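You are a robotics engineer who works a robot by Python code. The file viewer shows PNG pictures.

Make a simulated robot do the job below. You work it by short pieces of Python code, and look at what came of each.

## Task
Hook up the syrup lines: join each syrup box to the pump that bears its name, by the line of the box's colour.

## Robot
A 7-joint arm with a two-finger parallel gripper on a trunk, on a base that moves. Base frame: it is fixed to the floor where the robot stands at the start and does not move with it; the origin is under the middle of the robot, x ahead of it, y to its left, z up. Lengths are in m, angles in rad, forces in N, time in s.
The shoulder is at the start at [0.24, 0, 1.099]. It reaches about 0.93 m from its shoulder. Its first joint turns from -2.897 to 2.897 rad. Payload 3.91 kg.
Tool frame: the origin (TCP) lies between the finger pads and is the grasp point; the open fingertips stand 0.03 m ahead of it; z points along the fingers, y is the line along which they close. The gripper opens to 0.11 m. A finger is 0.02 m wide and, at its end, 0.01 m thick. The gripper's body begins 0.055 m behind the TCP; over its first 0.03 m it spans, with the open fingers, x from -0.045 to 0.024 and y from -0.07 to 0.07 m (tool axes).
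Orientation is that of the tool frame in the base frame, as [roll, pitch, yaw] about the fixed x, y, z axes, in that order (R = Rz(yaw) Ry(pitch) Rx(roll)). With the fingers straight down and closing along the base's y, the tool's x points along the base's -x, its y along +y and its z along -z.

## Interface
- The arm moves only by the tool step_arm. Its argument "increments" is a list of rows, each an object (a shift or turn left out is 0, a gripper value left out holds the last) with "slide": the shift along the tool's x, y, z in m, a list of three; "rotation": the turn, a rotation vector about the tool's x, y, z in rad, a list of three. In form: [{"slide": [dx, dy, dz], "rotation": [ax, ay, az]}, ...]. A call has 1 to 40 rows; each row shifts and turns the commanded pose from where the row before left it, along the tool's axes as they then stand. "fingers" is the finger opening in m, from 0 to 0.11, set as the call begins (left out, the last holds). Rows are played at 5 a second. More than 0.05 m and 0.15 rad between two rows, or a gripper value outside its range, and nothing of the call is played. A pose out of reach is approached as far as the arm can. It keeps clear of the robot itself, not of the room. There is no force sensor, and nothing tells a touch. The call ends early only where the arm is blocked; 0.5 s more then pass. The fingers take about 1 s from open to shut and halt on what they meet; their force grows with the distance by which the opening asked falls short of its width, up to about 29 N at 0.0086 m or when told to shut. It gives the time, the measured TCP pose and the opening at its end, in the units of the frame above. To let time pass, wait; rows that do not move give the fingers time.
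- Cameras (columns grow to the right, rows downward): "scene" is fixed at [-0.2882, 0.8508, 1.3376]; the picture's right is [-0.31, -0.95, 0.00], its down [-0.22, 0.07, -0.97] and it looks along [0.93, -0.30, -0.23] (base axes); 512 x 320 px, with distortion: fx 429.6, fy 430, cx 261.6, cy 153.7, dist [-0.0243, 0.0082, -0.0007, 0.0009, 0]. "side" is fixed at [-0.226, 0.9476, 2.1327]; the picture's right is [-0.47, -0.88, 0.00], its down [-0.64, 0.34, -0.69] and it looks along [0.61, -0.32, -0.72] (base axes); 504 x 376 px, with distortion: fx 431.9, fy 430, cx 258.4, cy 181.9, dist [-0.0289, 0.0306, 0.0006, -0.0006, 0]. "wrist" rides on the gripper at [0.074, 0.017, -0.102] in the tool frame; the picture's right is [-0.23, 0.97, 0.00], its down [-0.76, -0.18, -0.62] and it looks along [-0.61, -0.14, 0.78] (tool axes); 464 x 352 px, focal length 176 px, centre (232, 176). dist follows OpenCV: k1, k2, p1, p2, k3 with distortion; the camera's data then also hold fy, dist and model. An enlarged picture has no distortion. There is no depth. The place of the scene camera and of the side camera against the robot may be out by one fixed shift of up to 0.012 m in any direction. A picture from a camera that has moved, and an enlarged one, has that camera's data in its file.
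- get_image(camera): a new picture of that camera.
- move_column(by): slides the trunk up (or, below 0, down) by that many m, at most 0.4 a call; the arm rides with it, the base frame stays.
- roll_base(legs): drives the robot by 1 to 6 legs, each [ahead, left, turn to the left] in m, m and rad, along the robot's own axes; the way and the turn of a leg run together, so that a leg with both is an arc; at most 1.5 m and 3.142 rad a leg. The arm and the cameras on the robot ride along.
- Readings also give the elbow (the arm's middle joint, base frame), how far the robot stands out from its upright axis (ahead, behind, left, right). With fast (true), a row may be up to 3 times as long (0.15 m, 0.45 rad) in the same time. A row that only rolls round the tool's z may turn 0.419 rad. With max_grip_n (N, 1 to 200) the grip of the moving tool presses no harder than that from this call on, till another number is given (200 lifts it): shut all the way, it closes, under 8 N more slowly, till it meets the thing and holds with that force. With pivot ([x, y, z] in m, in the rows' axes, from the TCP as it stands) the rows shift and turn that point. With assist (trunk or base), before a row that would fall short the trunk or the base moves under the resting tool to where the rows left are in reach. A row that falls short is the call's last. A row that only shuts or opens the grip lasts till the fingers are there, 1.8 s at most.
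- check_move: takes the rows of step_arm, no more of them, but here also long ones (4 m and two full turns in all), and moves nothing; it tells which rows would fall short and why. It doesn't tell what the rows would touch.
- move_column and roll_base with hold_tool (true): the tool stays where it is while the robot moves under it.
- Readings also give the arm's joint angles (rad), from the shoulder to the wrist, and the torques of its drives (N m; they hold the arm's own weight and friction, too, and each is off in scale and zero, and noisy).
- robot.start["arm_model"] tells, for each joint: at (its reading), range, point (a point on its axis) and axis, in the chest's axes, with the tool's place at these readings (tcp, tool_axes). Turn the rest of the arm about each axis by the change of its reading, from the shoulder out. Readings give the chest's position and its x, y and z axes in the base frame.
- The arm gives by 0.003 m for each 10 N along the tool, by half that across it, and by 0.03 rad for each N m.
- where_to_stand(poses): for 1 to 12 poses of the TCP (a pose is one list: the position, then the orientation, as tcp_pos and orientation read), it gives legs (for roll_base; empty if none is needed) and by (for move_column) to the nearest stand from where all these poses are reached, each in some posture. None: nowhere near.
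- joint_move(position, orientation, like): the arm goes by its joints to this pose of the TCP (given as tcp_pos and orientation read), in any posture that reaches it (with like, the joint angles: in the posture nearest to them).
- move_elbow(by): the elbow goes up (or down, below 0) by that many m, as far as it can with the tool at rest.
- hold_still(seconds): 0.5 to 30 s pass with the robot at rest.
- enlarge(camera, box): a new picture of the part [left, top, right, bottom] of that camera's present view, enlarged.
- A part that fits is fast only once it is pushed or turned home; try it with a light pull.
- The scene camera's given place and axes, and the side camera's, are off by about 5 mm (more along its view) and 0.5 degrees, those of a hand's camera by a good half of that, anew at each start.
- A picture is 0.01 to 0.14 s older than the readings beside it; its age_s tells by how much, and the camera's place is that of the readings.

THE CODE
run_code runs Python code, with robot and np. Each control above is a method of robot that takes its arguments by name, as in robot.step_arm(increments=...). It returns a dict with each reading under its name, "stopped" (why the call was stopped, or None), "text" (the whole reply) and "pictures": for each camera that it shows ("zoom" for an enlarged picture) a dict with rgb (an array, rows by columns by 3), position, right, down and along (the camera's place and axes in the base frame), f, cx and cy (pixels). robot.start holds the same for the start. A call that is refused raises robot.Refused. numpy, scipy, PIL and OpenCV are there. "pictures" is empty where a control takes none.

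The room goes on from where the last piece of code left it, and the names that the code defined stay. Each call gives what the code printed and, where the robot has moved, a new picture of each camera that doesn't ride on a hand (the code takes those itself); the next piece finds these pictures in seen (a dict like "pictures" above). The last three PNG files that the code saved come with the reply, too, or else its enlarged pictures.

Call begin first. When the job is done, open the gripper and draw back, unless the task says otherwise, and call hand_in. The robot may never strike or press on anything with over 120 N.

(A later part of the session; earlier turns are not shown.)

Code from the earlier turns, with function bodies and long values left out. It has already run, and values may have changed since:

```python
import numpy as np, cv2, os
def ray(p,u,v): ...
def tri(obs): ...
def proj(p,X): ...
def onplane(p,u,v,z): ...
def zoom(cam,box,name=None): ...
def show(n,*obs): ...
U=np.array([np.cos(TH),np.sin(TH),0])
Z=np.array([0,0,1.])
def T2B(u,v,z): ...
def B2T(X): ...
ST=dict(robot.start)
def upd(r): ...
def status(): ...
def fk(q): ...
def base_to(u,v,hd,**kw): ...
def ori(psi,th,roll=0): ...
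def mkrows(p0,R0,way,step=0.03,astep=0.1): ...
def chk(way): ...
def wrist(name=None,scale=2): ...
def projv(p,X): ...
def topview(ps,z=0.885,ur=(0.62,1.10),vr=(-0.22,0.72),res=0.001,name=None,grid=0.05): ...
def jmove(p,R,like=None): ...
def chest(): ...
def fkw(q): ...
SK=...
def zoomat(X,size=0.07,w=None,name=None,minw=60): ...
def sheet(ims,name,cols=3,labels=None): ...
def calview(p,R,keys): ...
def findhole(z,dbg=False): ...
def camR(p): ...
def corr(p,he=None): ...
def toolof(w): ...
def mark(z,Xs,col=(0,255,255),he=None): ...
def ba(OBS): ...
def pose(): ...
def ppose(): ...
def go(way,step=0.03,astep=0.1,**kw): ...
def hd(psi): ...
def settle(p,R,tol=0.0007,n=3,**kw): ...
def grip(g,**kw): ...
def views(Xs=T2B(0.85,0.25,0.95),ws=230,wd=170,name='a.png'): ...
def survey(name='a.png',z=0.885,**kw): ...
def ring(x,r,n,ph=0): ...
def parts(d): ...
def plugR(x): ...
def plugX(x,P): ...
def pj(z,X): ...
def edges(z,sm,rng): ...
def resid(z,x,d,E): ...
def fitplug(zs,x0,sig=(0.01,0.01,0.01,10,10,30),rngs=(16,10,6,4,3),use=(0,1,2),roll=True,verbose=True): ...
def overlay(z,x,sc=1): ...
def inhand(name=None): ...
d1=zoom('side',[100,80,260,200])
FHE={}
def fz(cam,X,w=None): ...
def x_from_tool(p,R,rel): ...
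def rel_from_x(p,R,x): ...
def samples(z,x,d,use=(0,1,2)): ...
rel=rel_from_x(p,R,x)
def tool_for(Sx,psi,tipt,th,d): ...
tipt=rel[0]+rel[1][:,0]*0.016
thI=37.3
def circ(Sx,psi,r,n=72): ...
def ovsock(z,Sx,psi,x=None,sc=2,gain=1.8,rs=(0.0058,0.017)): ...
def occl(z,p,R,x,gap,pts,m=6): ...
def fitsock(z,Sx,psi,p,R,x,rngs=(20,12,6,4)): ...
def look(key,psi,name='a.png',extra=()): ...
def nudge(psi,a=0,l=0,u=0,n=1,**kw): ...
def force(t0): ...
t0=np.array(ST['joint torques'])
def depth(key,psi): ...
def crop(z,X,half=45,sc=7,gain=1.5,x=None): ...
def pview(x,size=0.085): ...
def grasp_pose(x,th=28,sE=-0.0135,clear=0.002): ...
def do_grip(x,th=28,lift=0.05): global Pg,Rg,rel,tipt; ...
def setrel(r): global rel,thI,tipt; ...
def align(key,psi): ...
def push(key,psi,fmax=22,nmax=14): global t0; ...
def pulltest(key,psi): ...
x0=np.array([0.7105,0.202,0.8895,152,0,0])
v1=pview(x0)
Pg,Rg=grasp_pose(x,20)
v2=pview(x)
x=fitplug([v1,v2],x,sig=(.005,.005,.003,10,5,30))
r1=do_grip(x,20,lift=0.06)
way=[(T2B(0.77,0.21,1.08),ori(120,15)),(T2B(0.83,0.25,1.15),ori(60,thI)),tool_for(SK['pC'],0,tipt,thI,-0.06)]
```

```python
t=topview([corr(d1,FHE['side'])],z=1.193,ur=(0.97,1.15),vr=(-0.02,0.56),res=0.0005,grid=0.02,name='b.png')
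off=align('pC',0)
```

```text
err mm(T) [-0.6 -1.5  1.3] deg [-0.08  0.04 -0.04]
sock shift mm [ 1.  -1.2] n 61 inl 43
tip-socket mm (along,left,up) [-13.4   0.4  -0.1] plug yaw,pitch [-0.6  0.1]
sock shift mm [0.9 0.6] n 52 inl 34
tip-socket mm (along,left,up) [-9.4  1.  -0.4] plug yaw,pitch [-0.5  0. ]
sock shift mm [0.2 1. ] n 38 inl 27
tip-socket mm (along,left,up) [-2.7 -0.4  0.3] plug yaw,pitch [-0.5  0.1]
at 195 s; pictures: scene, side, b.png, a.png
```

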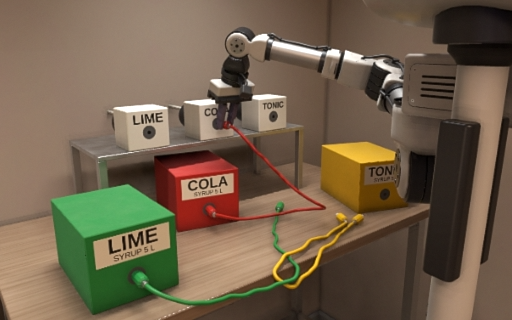

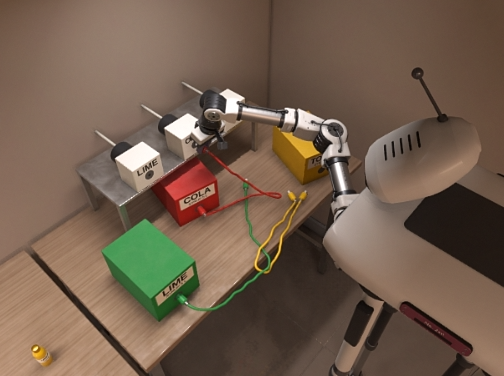

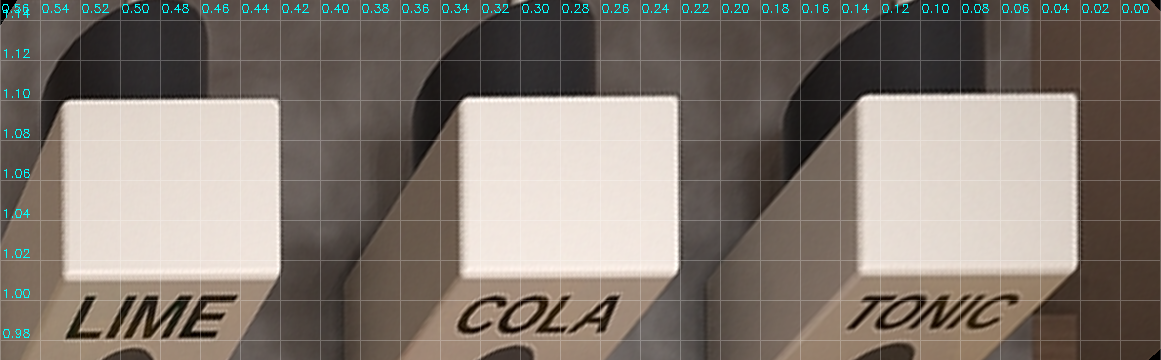

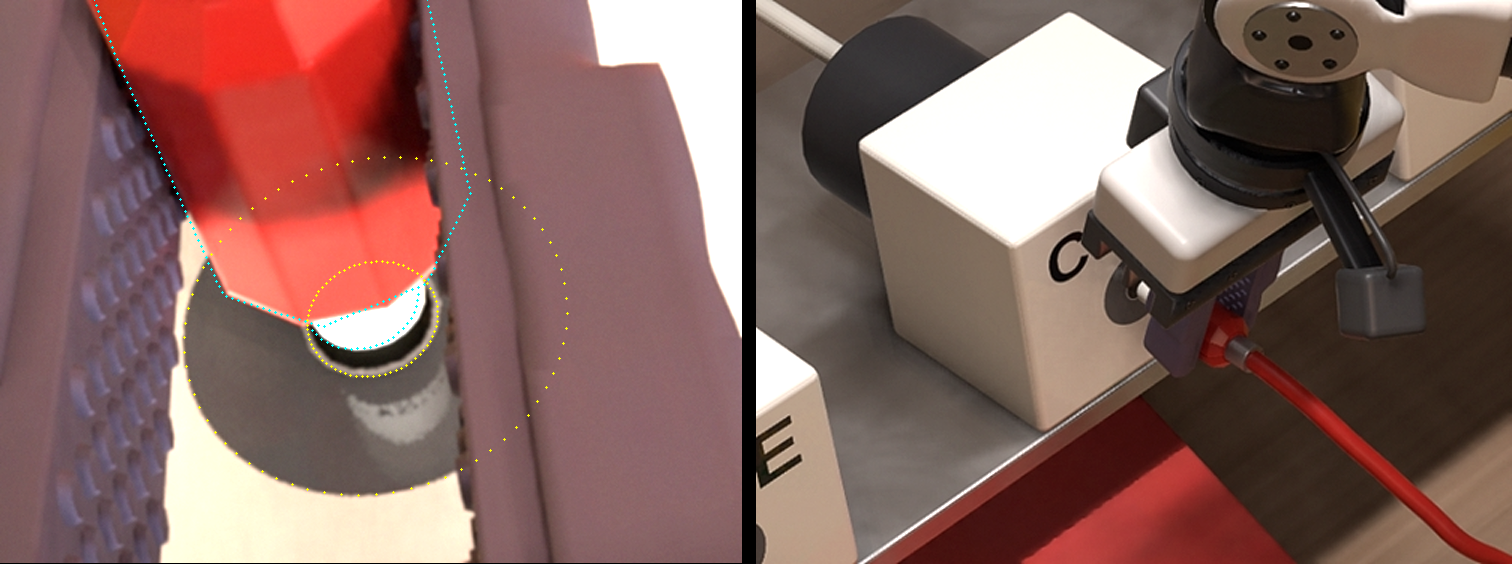

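```python
def push(key,psi,fmax=24,nmax=16):
    global t0
    t0=np.array(ST['joint torques']);tot=0;hist=[]
    for i in range(nmax):
        nudge(psi,0.003,n=2);tot+=3;F=force(t0);d=depth(key,psi);Fa=T2B(*F)@hd(psi);hist.append((d[0],Fa));print(tot,d,F)
        if np.linalg.norm(F)>fmax or (d[0]<3.5 and Fa>9): print('stop');break
        if d[0]>15.5 and Fa>16: break
    return hist
h=push('pC',0);off=look('pC',0)
```

```text
3 [0.7 0.6 1.9] [-0.   0.1 -0.2]
6 [ 4.5  0.5 -0.2] [ 0.2  0.3 -0.1]
9 [ 6.3 -0.4 -0.3] [2.5 0.4 1.7]
12 [ 7.6 -0.7 -2.9] [5.5 0.3 1.8]
15 [11.1 -1.5 -0.9] [4.2 0.6 1.3]
18 [11.9 -1.   0.5] [7.7 1.  1.9]
21 [13.2 -1.  -1.6] [14.2  1.   2. ]
24 [16.3 -0.4 -1. ] [12.2  0.7  2.4]
27 [18.6 -1.3 -1.3] [16.  -0.8  2.9]
30 [18.4 -0.9 -1.7] [23.   0.9  3.5]
sock shift mm [-0.3 -0. ] n 17 inl 17
tip-socket mm (along,left,up) [18.4 -0.7 -1.7] plug yaw,pitch [-0.5 -1.1]
at 202 s; pictures: scene, side, a.png
```

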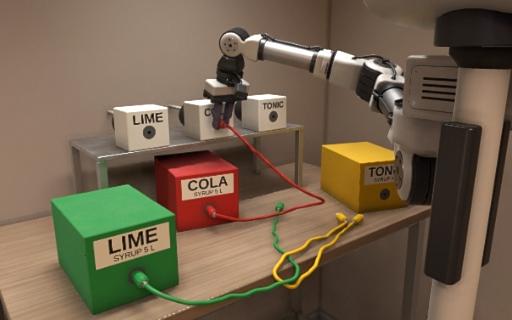

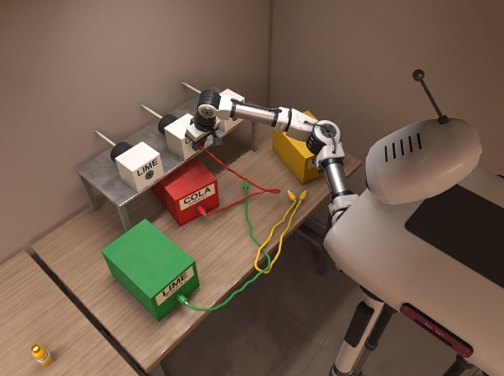

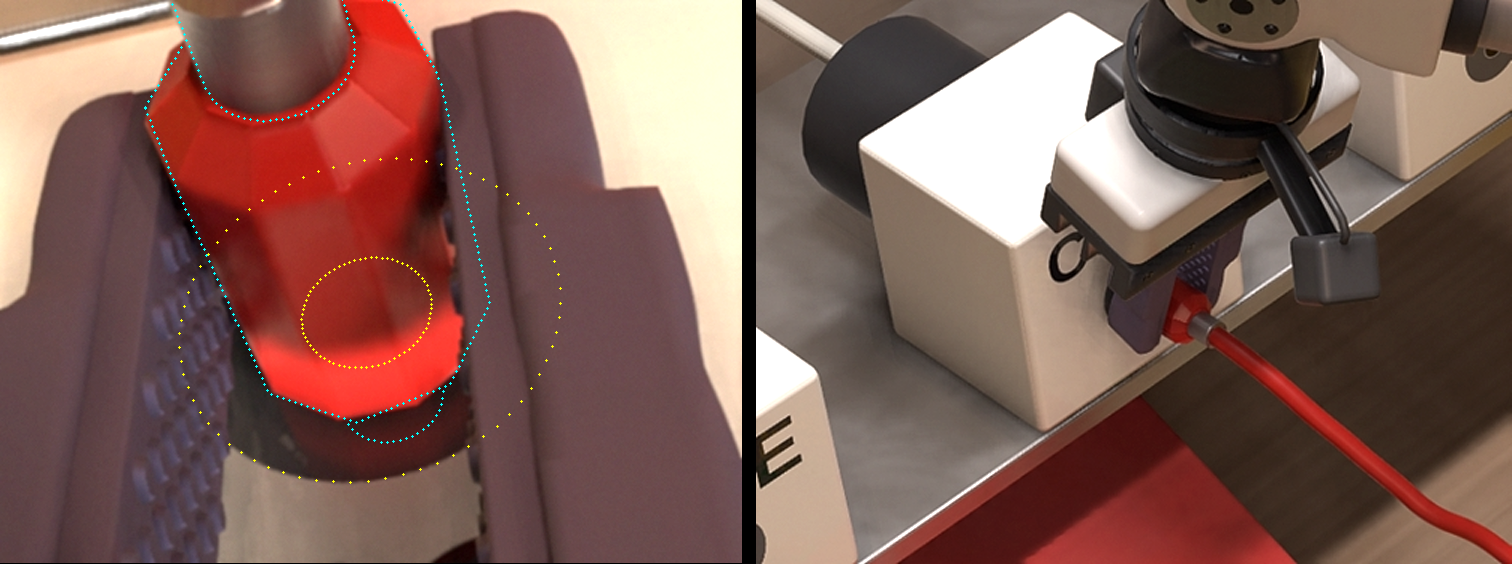

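```python
ok=pulltest('pC',0)
if ok:
    grip(0.038);p,R=pose()
    go([(p-R[:,2]*0.04,R),(p-R[:,2]*0.06+Z*0.02-U*0.08,R)],step=0.015)
    go([(T2B(0.72,0.24,1.20),ori(0,0))],fingers=0.11)
    sheet([crop(fz('side',SK['pC']),SK['pC'],half=70,sc=4),crop(fz('scene',SK['pC']),SK['pC'],half=90,sc=3,gain=1)],'b.png',2)
    sv=survey(res=0.0007,vr=(-0.15,0.60),ur=(0.55,1.05),name='c.png');status()
    views(T2B(0.78,0.25,0.93),ws=290,wd=210)
```

```text
-0.004 [18.1 -0.1 -0.4] [14.7  0.6  1.2]
-0.004 [18.5  0.6 -0.4] [3.6 0.7 2.1]
-0.0025 [17.5 -0.1 -1.1] [-5.6  0.2  3.4]
held [18.3 -1.2 -1.2] [ 2.  -0.9  2.1]
gap 0.0379
err mm(T) [-0.7 -1.5 -1.2] deg [0.11 0.02 0.01]
err mm(T) [1.3 0.8 0.1] deg [-0.13  0.02  0.25]
t 210.0 tcp(T) [0.7187 0.2392 1.1999] rpy [ 3.137  0.004 -2.789] gap 0.1097 
 q [1.258, 1.909, -1.051, 2.025, 2.124, -1.847, 0.937] elbow(T) [ 0.4924 -0.0166  1.2875] 
 base [0.011, 0.3183, 0.352] T [0.1213 0.2945] trunk [-0.666, 0.017] out [0.649, 0.34, 0.34, 0.379]
at 210 s; pictures: scene, side, b.png, c.png, a.png
```

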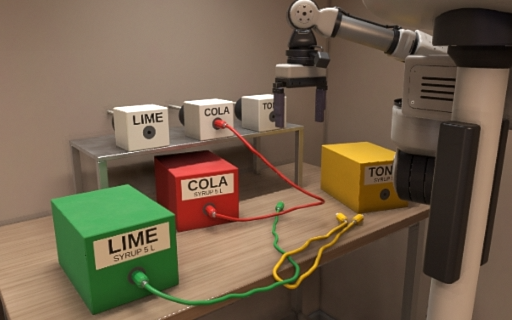

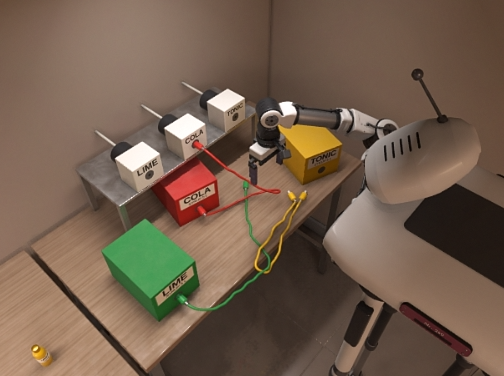

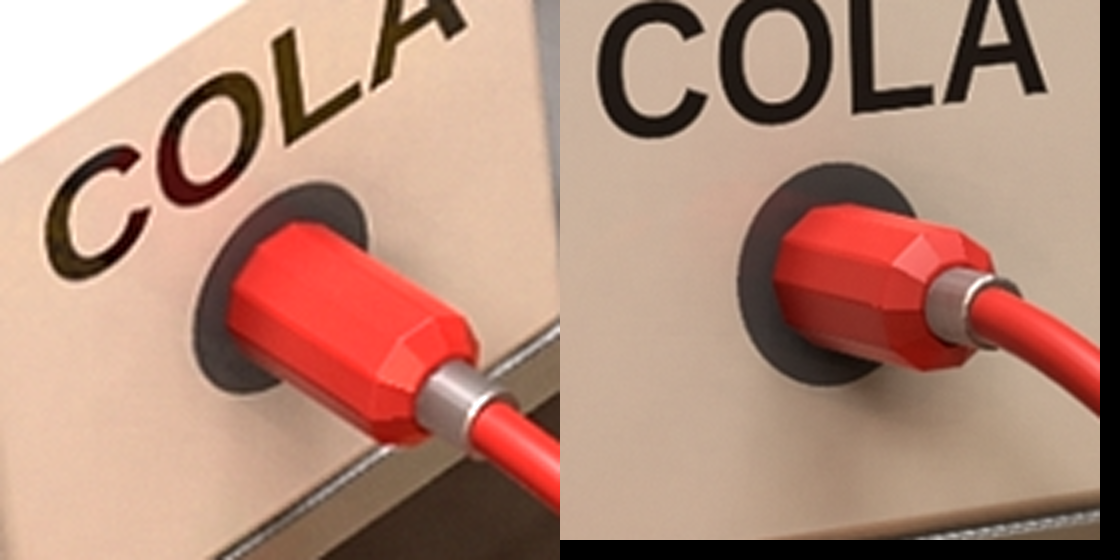

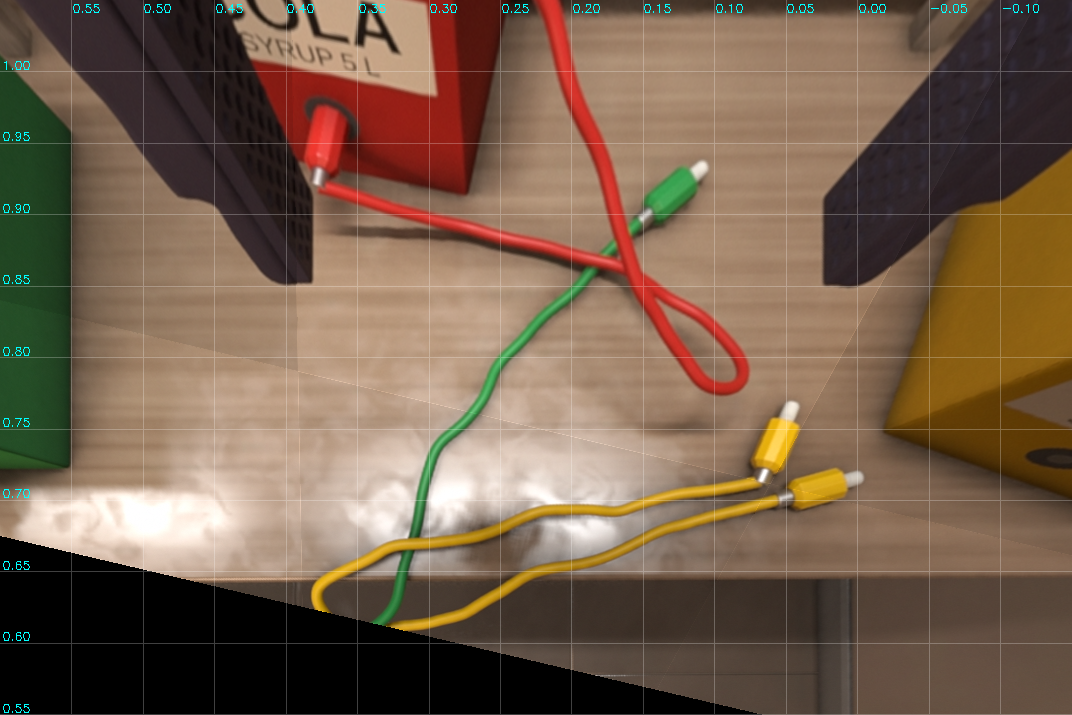

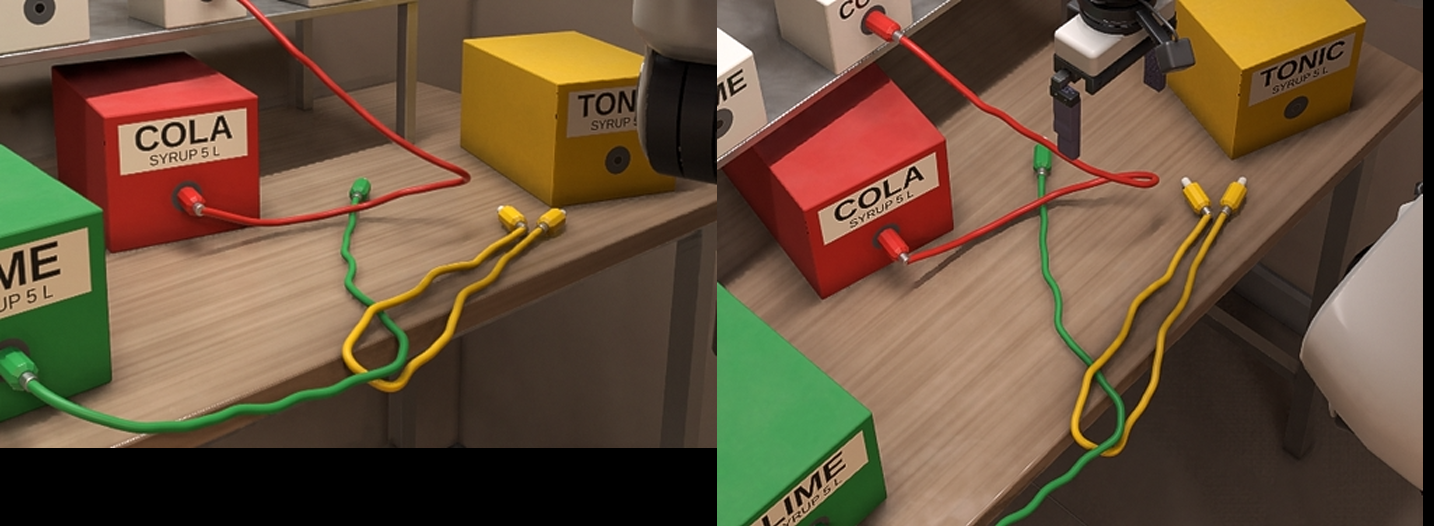

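```python
r=base_to(0.07,0.16,0);status()
Rg=ori(-75,28);Ri=ori(-20,28)
chk([(T2B(0.70,0.08,1.0),Rg),(T2B(0.705,0.04,0.912),Rg),(T2B(0.68,0.03,0.97),Rg),(T2B(0.63,-0.06,0.97),Ri),(T2B(0.70,-0.09,0.952),Ri),(T2B(0.65,-0.07,1.1),Ri),(T2B(0.80,0.33,1.1),ori(-20,10)),(T2B(0.80,0.33,0.912),ori(-20,10)),(T2B(0.80,0.3,1.16),ori(0,20)),(T2B(0.99,0.07,1.16),ori(0,20)),(T2B(0.85,0.3,1.2),ori(0,20)),(T2B(0.99,0.47,1.16),ori(0,20))])
w=wrist();ims=[]
for k in ['bT','pT']:
    z=zoomat(SK[k],0.07,w=w)
    if z is not None: ims.append(ovsock(corr(z),SK[k],-20 if k=='bT' else 0,sc=1.3,gain=1.2))
ims.append(w['rgb']);sheet(ims,'a.png',3)
```

```text
t 211.8 tcp(T) [0.6681 0.1057 1.1999] rpy [ 3.138 -0.002 -2.787] gap 0.1097 
 q [1.255, 1.909, -1.052, 2.023, 2.124, -1.848, 0.937] elbow(T) [ 0.4393 -0.1507  1.2871] 
 base [0.0111, 0.1696, 0.354] T [0.0695 0.1551] trunk [-0.665, 0.017] out [0.65, 0.34, 0.34, 0.378]
every row is in reach
at 212 s; pictures: scene, side, a.png
```

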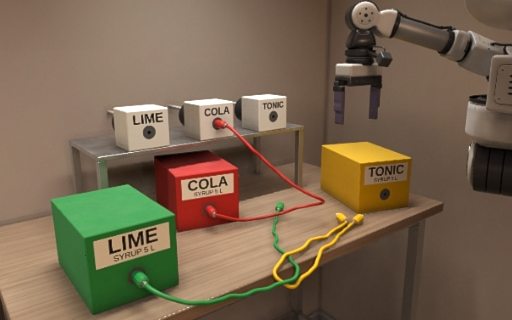

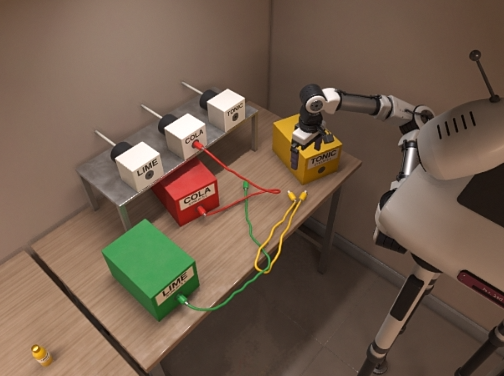

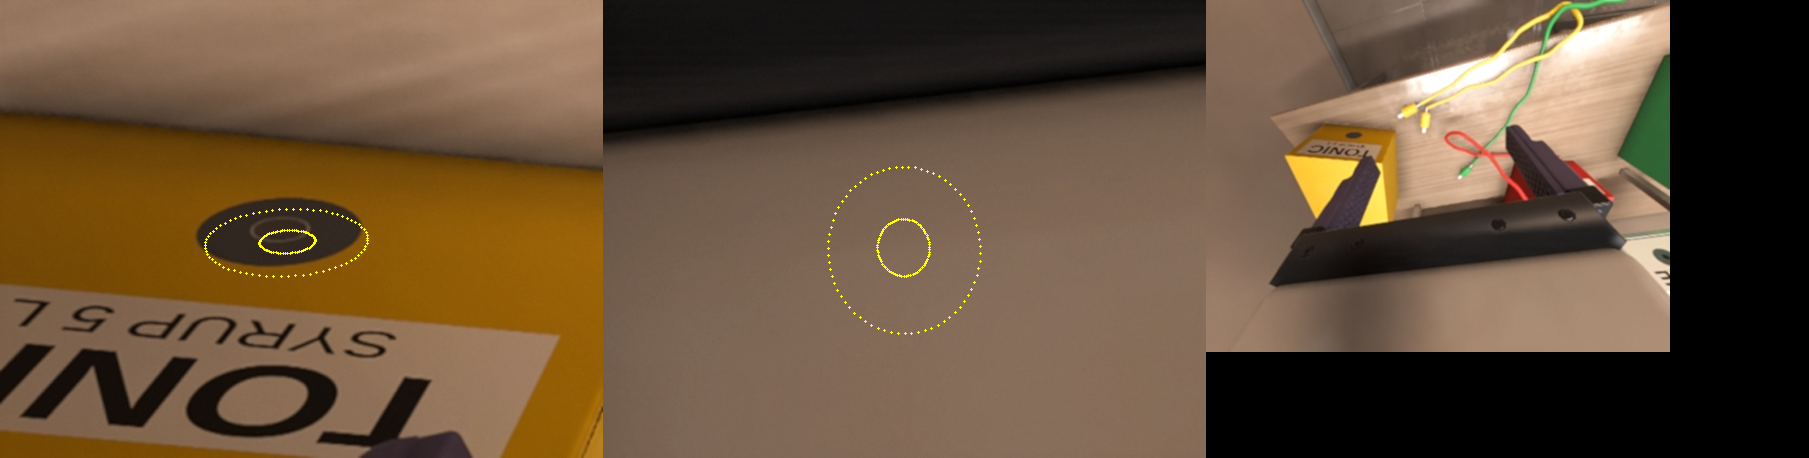

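```python
zT0=zoomat(SK['bT'],0.07,w=w)
x0=np.array([0.713,0.010,0.8895,-76,0,0])
v1=pview(x0);x=fitplug([v1],x0,sig=(.005,.005,.0005,10,2,30))
tT=topview([corr(zoomat(T2B(0.72,-0.1,0.88),0.2))],z=0.879,ur=(0.66,0.78),vr=(-0.21,0.02),res=0.0003,grid=0.02,name='b.png')
Pg,Rg=grasp_pose(x,28)
way=[(T2B(0.68,0.08,1.10),ori(-60,20)),(Pg-Rg[:,2]*0.06+Z*0.02,Rg),(Pg-Rg[:,2]*0.04,Rg)]
go(way,fingers=0.034)
v2=pview(x);x=fitplug([v1,v2],x,sig=(.005,.005,.003,10,5,30))
sheet([overlay(v,x,1.4) for v in(v1,v2)],'a.png',2);status()
```

```text
fit [0.7119 0.0148 0.8895] [-73.5  -5.2   4. ] inl 0.6
err mm(T) [-0.  -1.2  1.3] deg [-0.07  0.23 -0.14]
fit [0.7112 0.0185 0.8904] [-75.7  -1.1  13. ] inl 0.52
t 216.2 tcp(T) [0.6988 0.0604 0.946 ] rpy [3.138 0.49  2.214] gap 0.0333 
 q [1.11, 1.852, -1.78, 2.288, 1.333, -1.607, 2.463] elbow(T) [ 0.4951 -0.1415  1.2449] 
 base [0.0111, 0.1691, 0.352] T [0.0693 0.1546] trunk [-0.665, 0.017] out [0.682, 0.34, 0.34, 0.37]
at 216 s; pictures: scene, side, b.png, a.png
```

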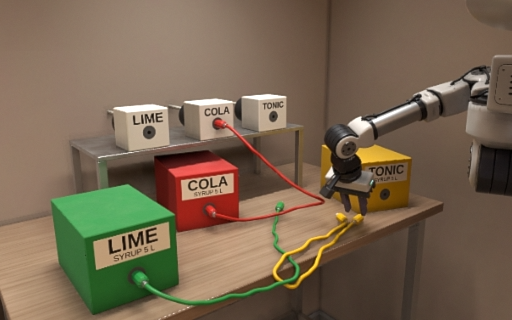

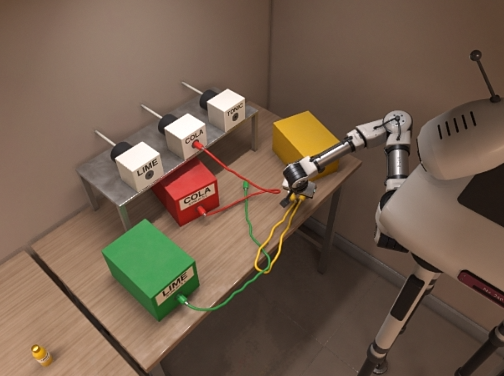

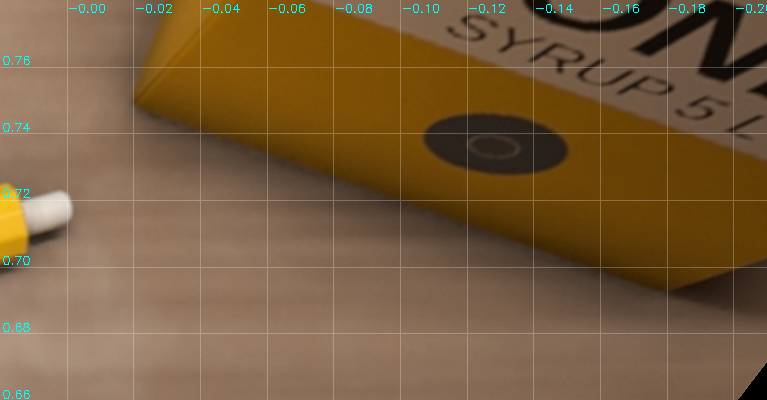

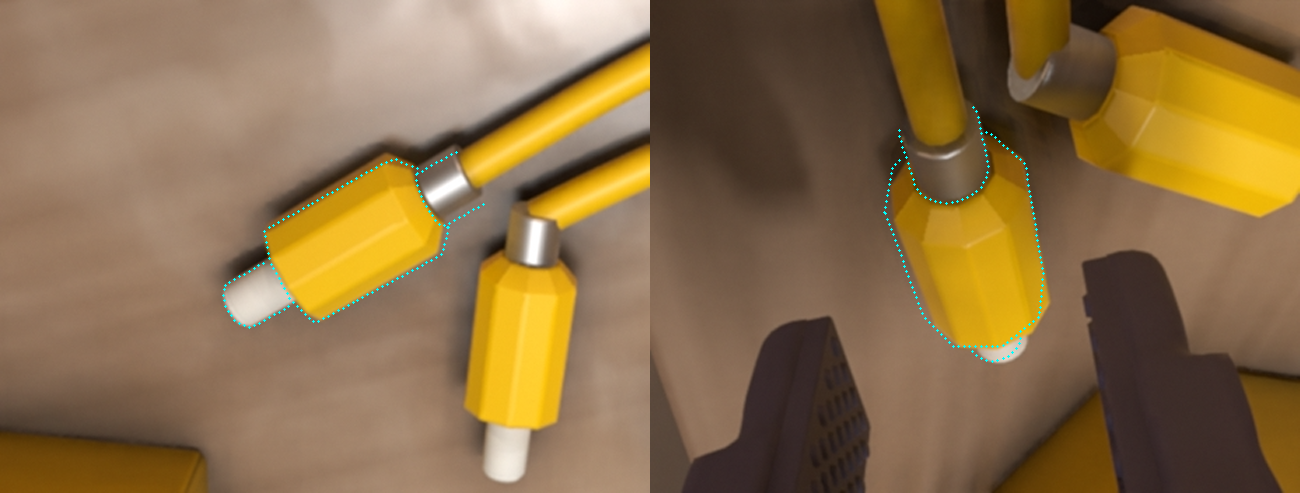

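```python
xa=fitplug([v1],[0.7125,0.013,0.8895,-75.5,0,0],sig=(.005,.005,.0001,10,.2,30))
xb=fitplug([v2],[0.712,0.016,0.8895,-75,0,0],sig=(.005,.005,.0001,10,.3,30))
zD=fz('side',T2B(*xb[:3]));zS=fz('scene',T2B(*xb[:3]))
sheet([overlay(v1,xa,1.2),overlay(v2,xb,1.2),crop(zS,T2B(*xb[:3]),half=60,sc=4,gain=1,x=xb)],'a.png',3)
```

```text
fit [0.7109 0.0183 0.8895] [-74.6  -0.    2.8] inl 0.96
fit [0.7127 0.0166 0.8895] [-74.6  -0.4   0.9] inl 0.86
at 216 s; pictures: a.png
```

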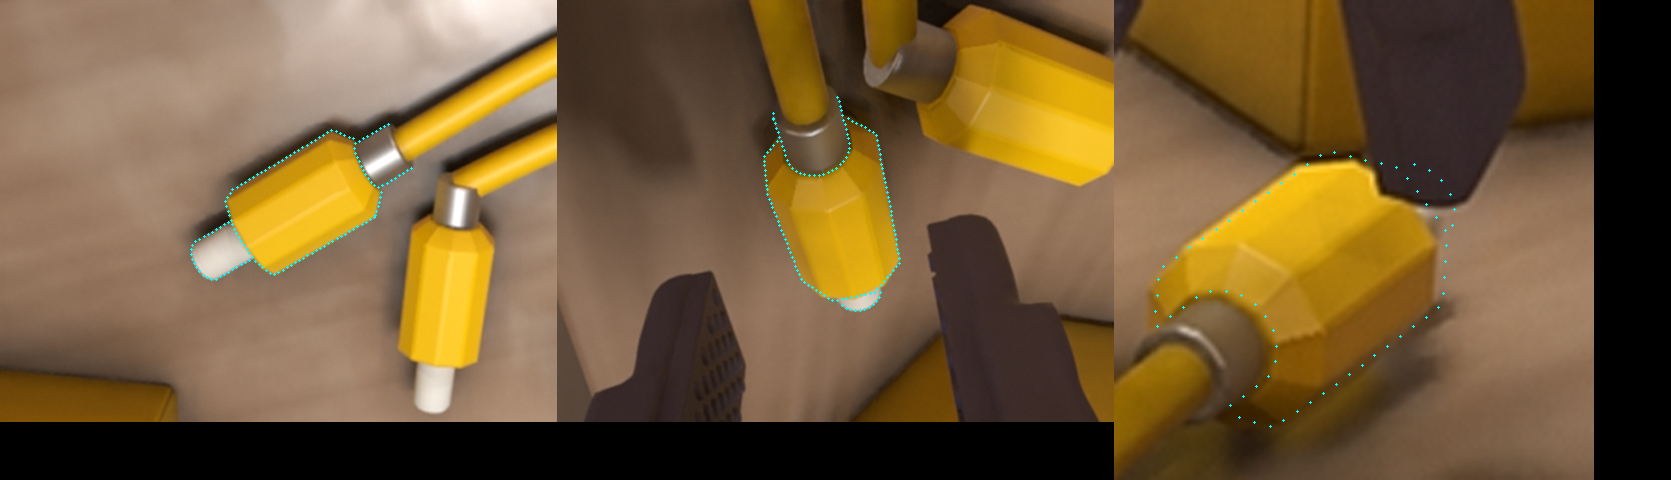

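```python
def do_grip(x,th=28,lift=0.05,gap=None,back=0.5,sE=-0.0135):
    global rel,tipt,Pg,Rg
    Pg,Rg=grasp_pose(x,th,sE);up=Z-hd(x[3])*np.tan(np.radians(th))*back
    kw={} if gap is None else {'fingers':gap}
    go((Pg+up*0.028,Rg),step=0.012,**kw)
    zv=pview(x,0.075);x2=fitplug([zv],x,sig=(.003,.003,.0001,5,.5,30))
    if np.linalg.norm(x2[:2]-x[:2])<0.008: x=x2
    Pg,Rg=grasp_pose(x,th,sE)
    go((Pg+up*0.008,Rg),step=0.008);go((Pg,Rg),step=0.004)
    za=pview(x,0.07);xa=fitplug([za],x,sig=(.003,.003,.0001,5,.5,30))
    grip(0.0)
    p,R=pose();rel=rel_from_x(p,R,np.r_[xa[:3],x[3],xa[4:]]);rel[0][1]=0
    go((Pg+Z*lift,Rg),step=0.012)
    z0=zoomat(Pg+Z*lift+Rg@[0.005,0,0.02],0.065);p,R=toolof(z0);zh=corr(z0)
    x0=x_from_tool(p,R,rel);x1=fitplug([zh],x0,sig=(.0005,.0005,.002,1,4,30))
    r1=rel_from_x(p,R,x1);print('gap',ST['finger_gap'],'rel pick',rel[0],rel[1][:,0],'\n rel seen',r1[0],r1[1][:,0])
    sheet([overlay(za,xa,1.4),overlay(zh,x1,1.4)],'a.png',2)
    return r1
x=np.array([0.7123,0.017,0.8895,-74.6,0,1])
r1=do_grip(x,28,lift=0.045,gap=0.029,back=0,sE=-0.013);status()
```

```text
err mm(T) [-1.5  0.8  0.6] deg [0.06 0.08 0.14]
fit [0.7133 0.0162 0.8895] [-74.5   0.2   0.5] inl 0.89
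err mm(T) [ 0.3  1.  -1.1] deg [ 0.04 -0.09  0.31]
err mm(T) [ 0.7 -1.  -1. ] deg [ 0.09 -0.1  -0.27]
fit [0.7123 0.0168 0.8899] [-74.3   0.3   0.8] inl 0.79
gap 0.0208
err mm(T) [ 0.  -1.2  0.2] deg [ 0.1   0.04 -0.25]
fit [0.7133 0.0168 0.9337] [-74.2   0.7  -1.1] inl 0.7
gap 0.0208 rel pick [-0.0134  0.      0.0335] [-0.885  -0.0049  0.4656] 
 rel seen [-0.0134 -0.0003  0.0334] [-0.8876 -0.0001  0.4606]
t 221.7 tcp(T) [0.7061 0.0435 0.9568] rpy [3.141 0.491 2.201] gap 0.0208 
 q [1.148, 1.871, -1.759, 2.258, 1.353, -1.599, 2.409] elbow(T) [ 0.4793 -0.1436  1.2494] 
 base [0.0111, 0.1691, 0.352] T [0.0693 0.1546] trunk [-0.665, 0.017] out [0.689, 0.34, 0.34, 0.376]
at 222 s; pictures: scene, side, a.png
```

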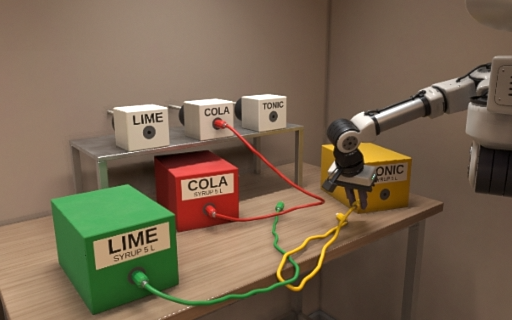

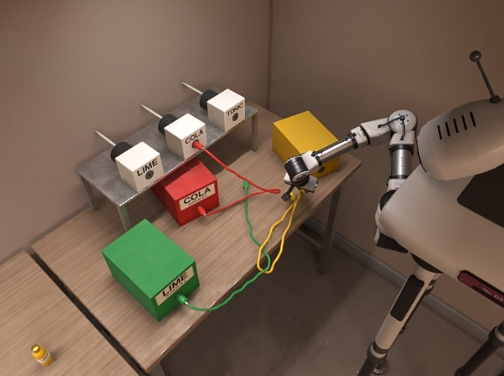

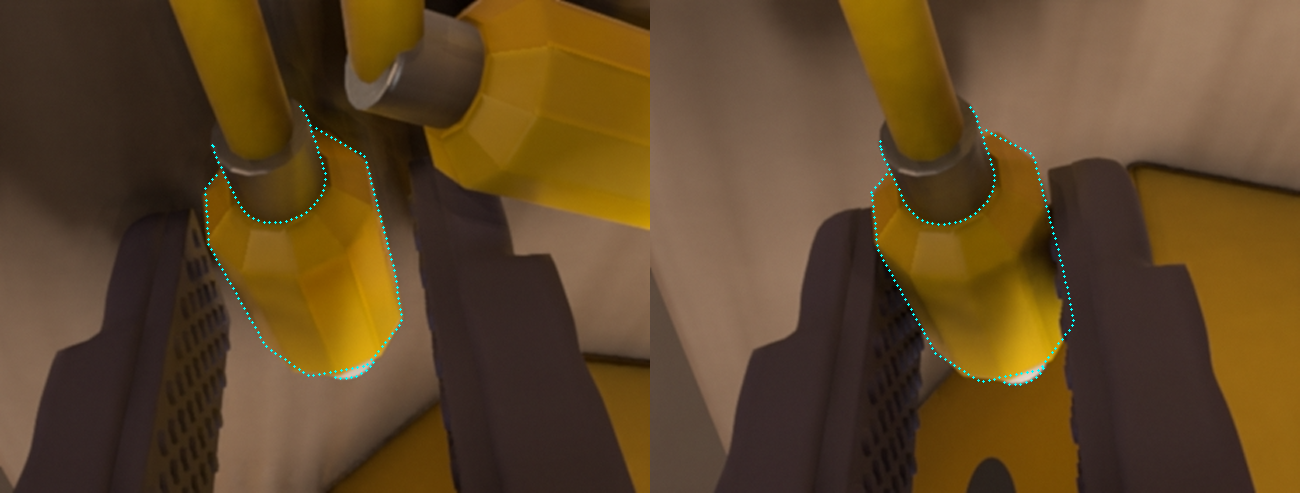

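```python
setrel(r1);psi=-19.5
way=[tool_for(T2B(0.715,0.0,0.945),-45,tipt,thI,0),tool_for(T2B(0.718,-0.02,0.95),psi,tipt,thI,0),tool_for(SK['bT']+Z*0.035,psi,tipt,thI,-0.025)]
go(way,step=0.012,astep=0.08);status()
zT1=zoomat(SK['bT'],0.07)
views(T2B(0.70,0.15,0.90),ws=250,wd=190)
sheet([ovsock(corr(z),SK['bT'],psi,sc=1.5,gain=1.4) for z in(zT0,zT1)],'b.png',2)
```

```text
tip [-0.0276 -0.0003  0.0408] tilt 27.426135233673637
err mm(T) [3.  2.  1.9] deg [-0.32  0.    0.33]
t 226.3 tcp(T) [ 0.6558 -0.0779  0.9838] rpy [ 3.136  0.476 -3.136] gap 0.0208 
 q [1.859, 1.841, -1.628, 2.393, 1.309, -1.042, 1.009] elbow(T) [ 0.2443 -0.1853  1.2463] 
 base [0.0111, 0.1691, 0.352] T [0.0693 0.1546] trunk [-0.665, 0.017] out [0.615, 0.34, 0.34, 0.416]
at 226 s; pictures: scene, side, a.png, b.png
```

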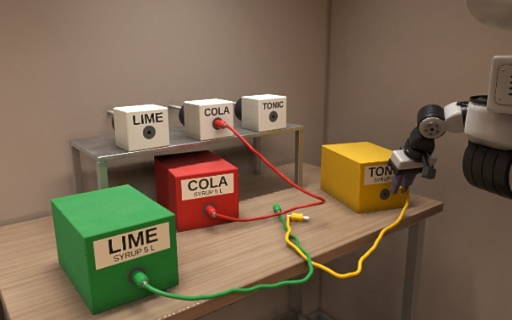

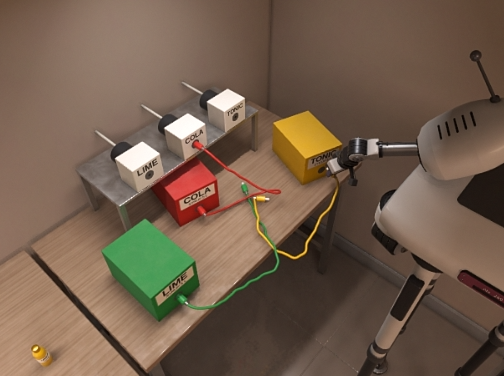

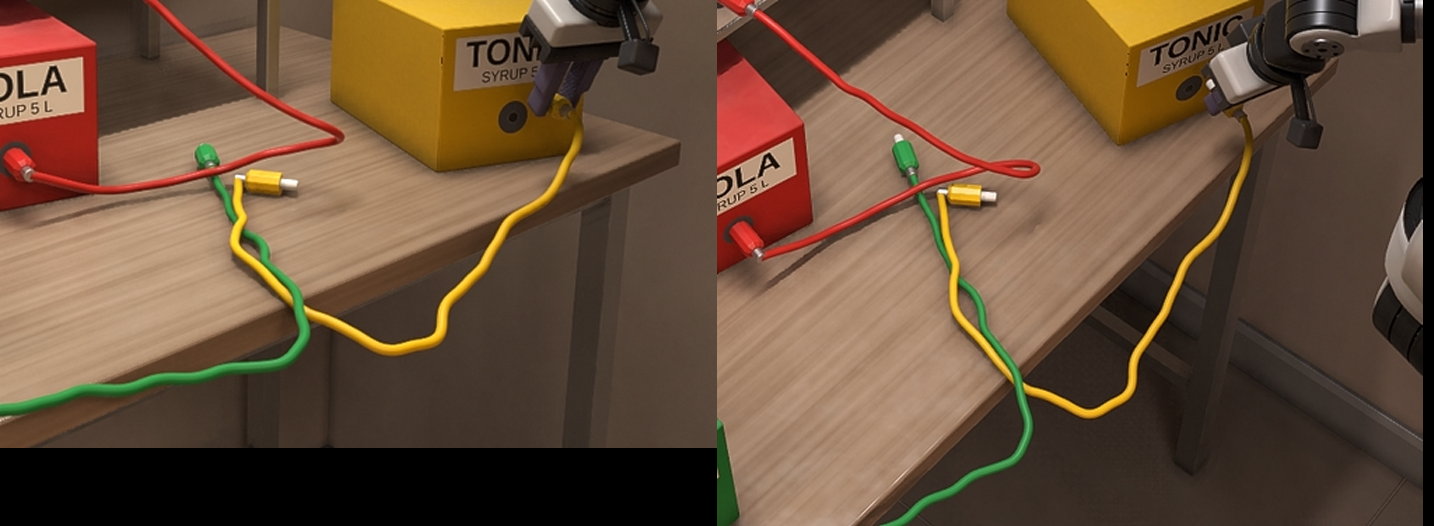

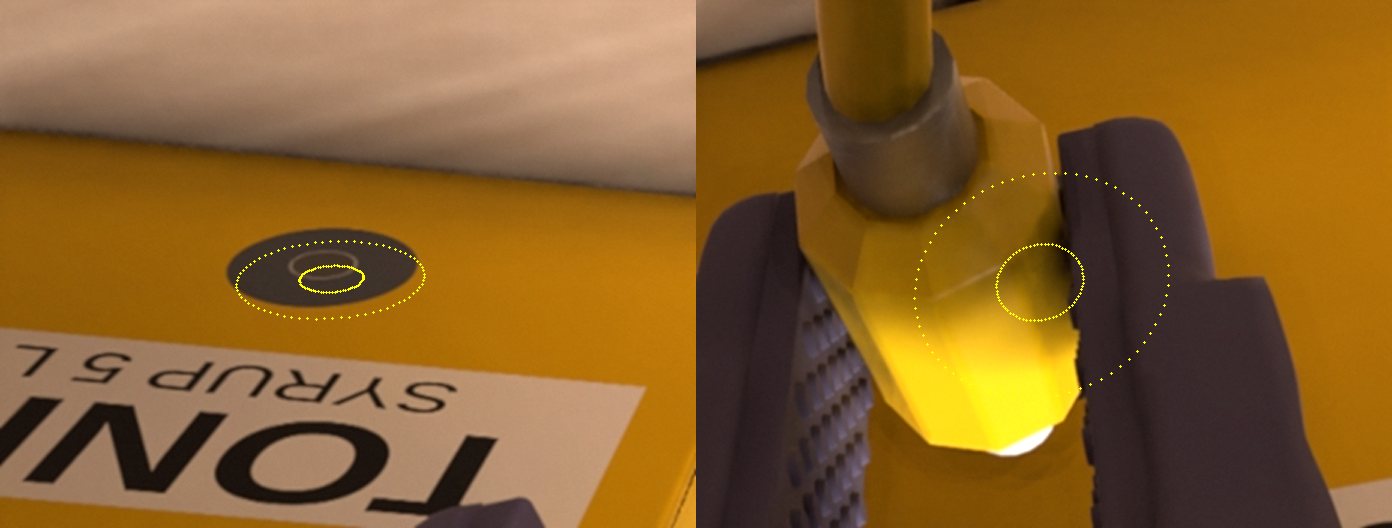

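```python
X=onplane(corr(zT0),215,177.4,0.9295);print(B2T(X));SK['bT']=X
off=align('bT',psi);status()
```

```text
[ 0.7196 -0.0981  0.9295]
err mm(T) [-2.8  0.2 -1. ] deg [ 0.04 -0.28 -0.17]
sock shift mm [2.  1.2] n 62 inl 44
tip-socket mm (along,left,up) [-11.4  -1.2  -0.4] plug yaw,pitch [-19.3  -0.2]
sock shift mm [1.9 0.4] n 49 inl 31
tip-socket mm (along,left,up) [-8.2  0.5  0.8] plug yaw,pitch [-19.3  -0.2]
sock shift mm [1.2 1.6] n 47 inl 31
tip-socket mm (along,left,up) [-2.1  0.6 -1.1] plug yaw,pitch [-19.3  -0.2]
sock shift mm [0.4 1.9] n 43 inl 26
tip-socket mm (along,left,up) [-2.6 -0.5  0. ] plug yaw,pitch [-19.4  -0.2]
t 229.8 tcp(T) [ 0.6765 -0.0827  0.955 ] rpy [-3.137  0.473 -3.121] gap 0.0208 
 q [1.778, 1.789, -1.721, 2.334, 1.21, -1.033, 1.03] elbow(T) [ 0.2704 -0.1941  1.2252] 
 base [0.0111, 0.1691, 0.352] T [0.0693 0.1546] trunk [-0.665, 0.017] out [0.635, 0.34, 0.34, 0.423]
at 230 s; pictures: scene, side, a.png
```

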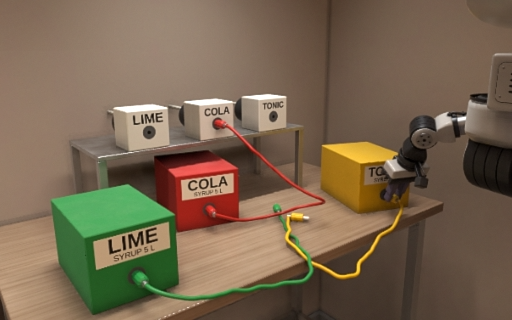

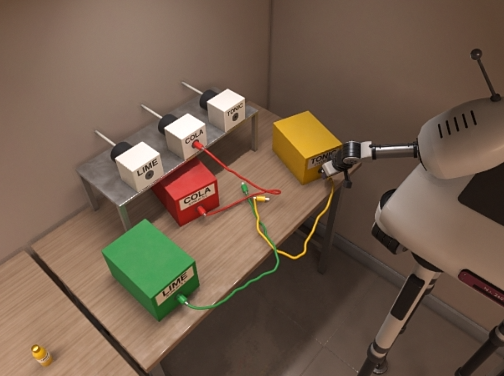

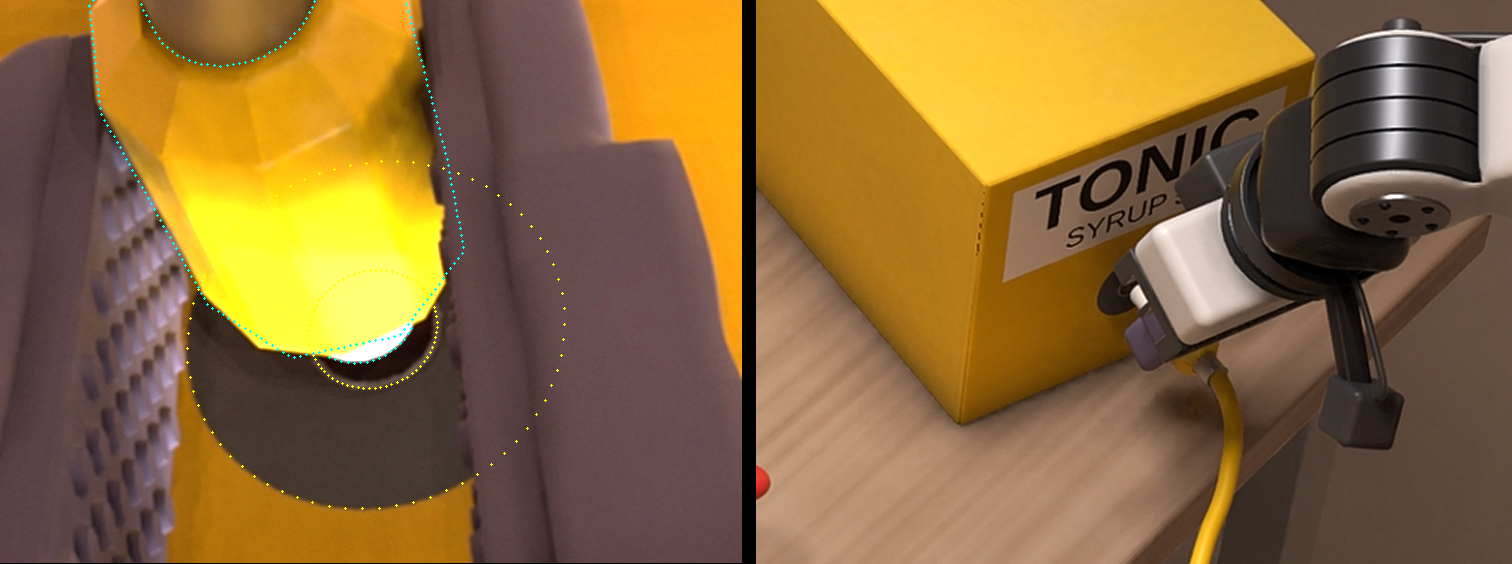

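```python
nudge(psi,0,0.0004,0)
h=push('bT',psi,fmax=22);off=look('bT',psi)
```

```text
3 [-1.6  1.6  0.7] [ 1.  0. -1.]
6 [2.  1.7 0.7] [ 1.4 -0.4 -1.1]
9 [3.7 1.8 1.1] [ 2.6 -0.3  1.3]
12 [7.6 0.6 0.4] [4.6 1.3 2.5]
15 [9.8 1.1 0.9] [ 5.9 -0.6  3.1]
18 [11.2  2.   1.4] [ 6.  -0.7  2.7]
21 [14.1  0.2  0.3] [ 8.3 -1.8  1.5]
24 [14.7  1.8  0.3] [12.8 -3.5  1.5]
27 [17.2  1.2 -0.7] [12.5 -3.8  1.2]
30 [20.2  0.6  1.2] [19.9 -4.6  0.2]
few edges 1
tip-socket mm (along,left,up) [20.2 10.8  3. ] plug yaw,pitch [-19.5  -1.1]
at 238 s; pictures: scene, side, a.png
```

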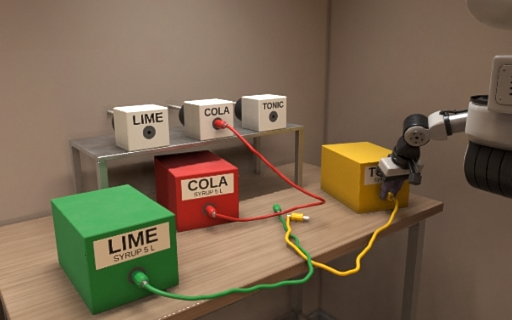

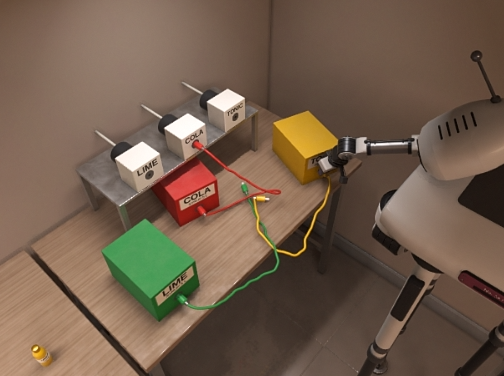

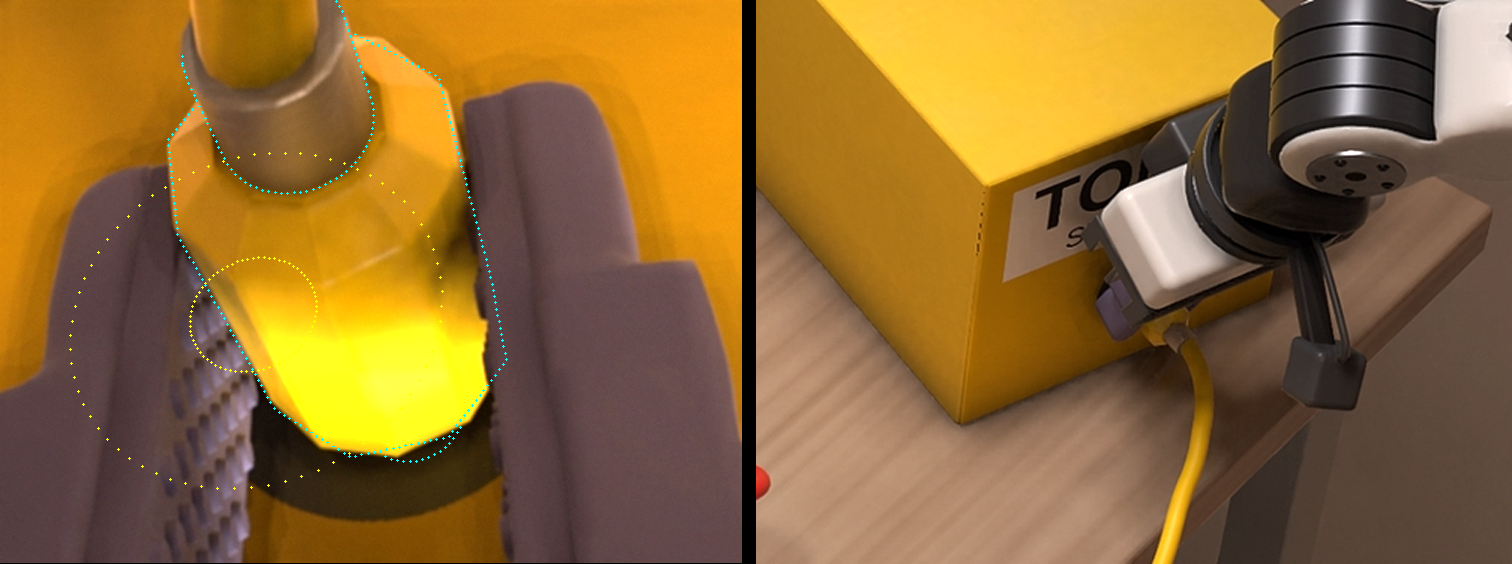

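```python
ok=pulltest('bT',psi)
if ok:
    grip(0.04);p,R=pose()
    go([(p-R[:,2]*0.04,R),(p-R[:,2]*0.06+Z*0.10,R)],step=0.015)
    go([(T2B(0.74,0.22,1.17),ori(0,0))],fingers=0.11)
    sheet([crop(fz('side',SK['bT']),SK['bT'],half=70,sc=4,gain=1.2),crop(fz('scene',SK['bT']),SK['bT'],half=90,sc=3,gain=1.2)],'b.png',2)
    sv=survey(res=0.0007,vr=(-0.15,0.60),ur=(0.52,1.02),name='c.png');status()
    zs_,zd_=views(T2B(0.80,0.20,0.92),ws=140,wd=110)
```

```text
-0.004 [19.4  1.6 -1.1] [ 8.8 -2.2  2.9]
-0.004 [20.5  1.1  0.2] [-2.4  1.1  4.8]
-0.0025 [19.2  1.4 -0.3] [-7.8  5.1  4.4]
held [19.1  1.   0.3] [3.5 1.5 1.3]
gap 0.0397
err mm(T) [ 0.8  0.1 -0. ] deg [-0.04 -0.08 -0.08]
err mm(T) [-1.8 -0.1 -1.2] deg [ 0.04 -0.12 -0.19]
t 247.2 tcp(T) [0.7418 0.2201 1.1712] rpy [-3.14  -0.001 -2.78 ] gap 0.1101 
 q [0.873, 1.967, -1.258, 1.843, 2.044, -1.742, 1.068] elbow(T) [ 0.5457 -0.0701  1.2999] 
 base [0.0111, 0.1691, 0.352] T [0.0693 0.1546] trunk [-0.665, 0.017] out [0.721, 0.34, 0.34, 0.34]
at 247 s; pictures: scene, side, b.png, c.png, a.png
```

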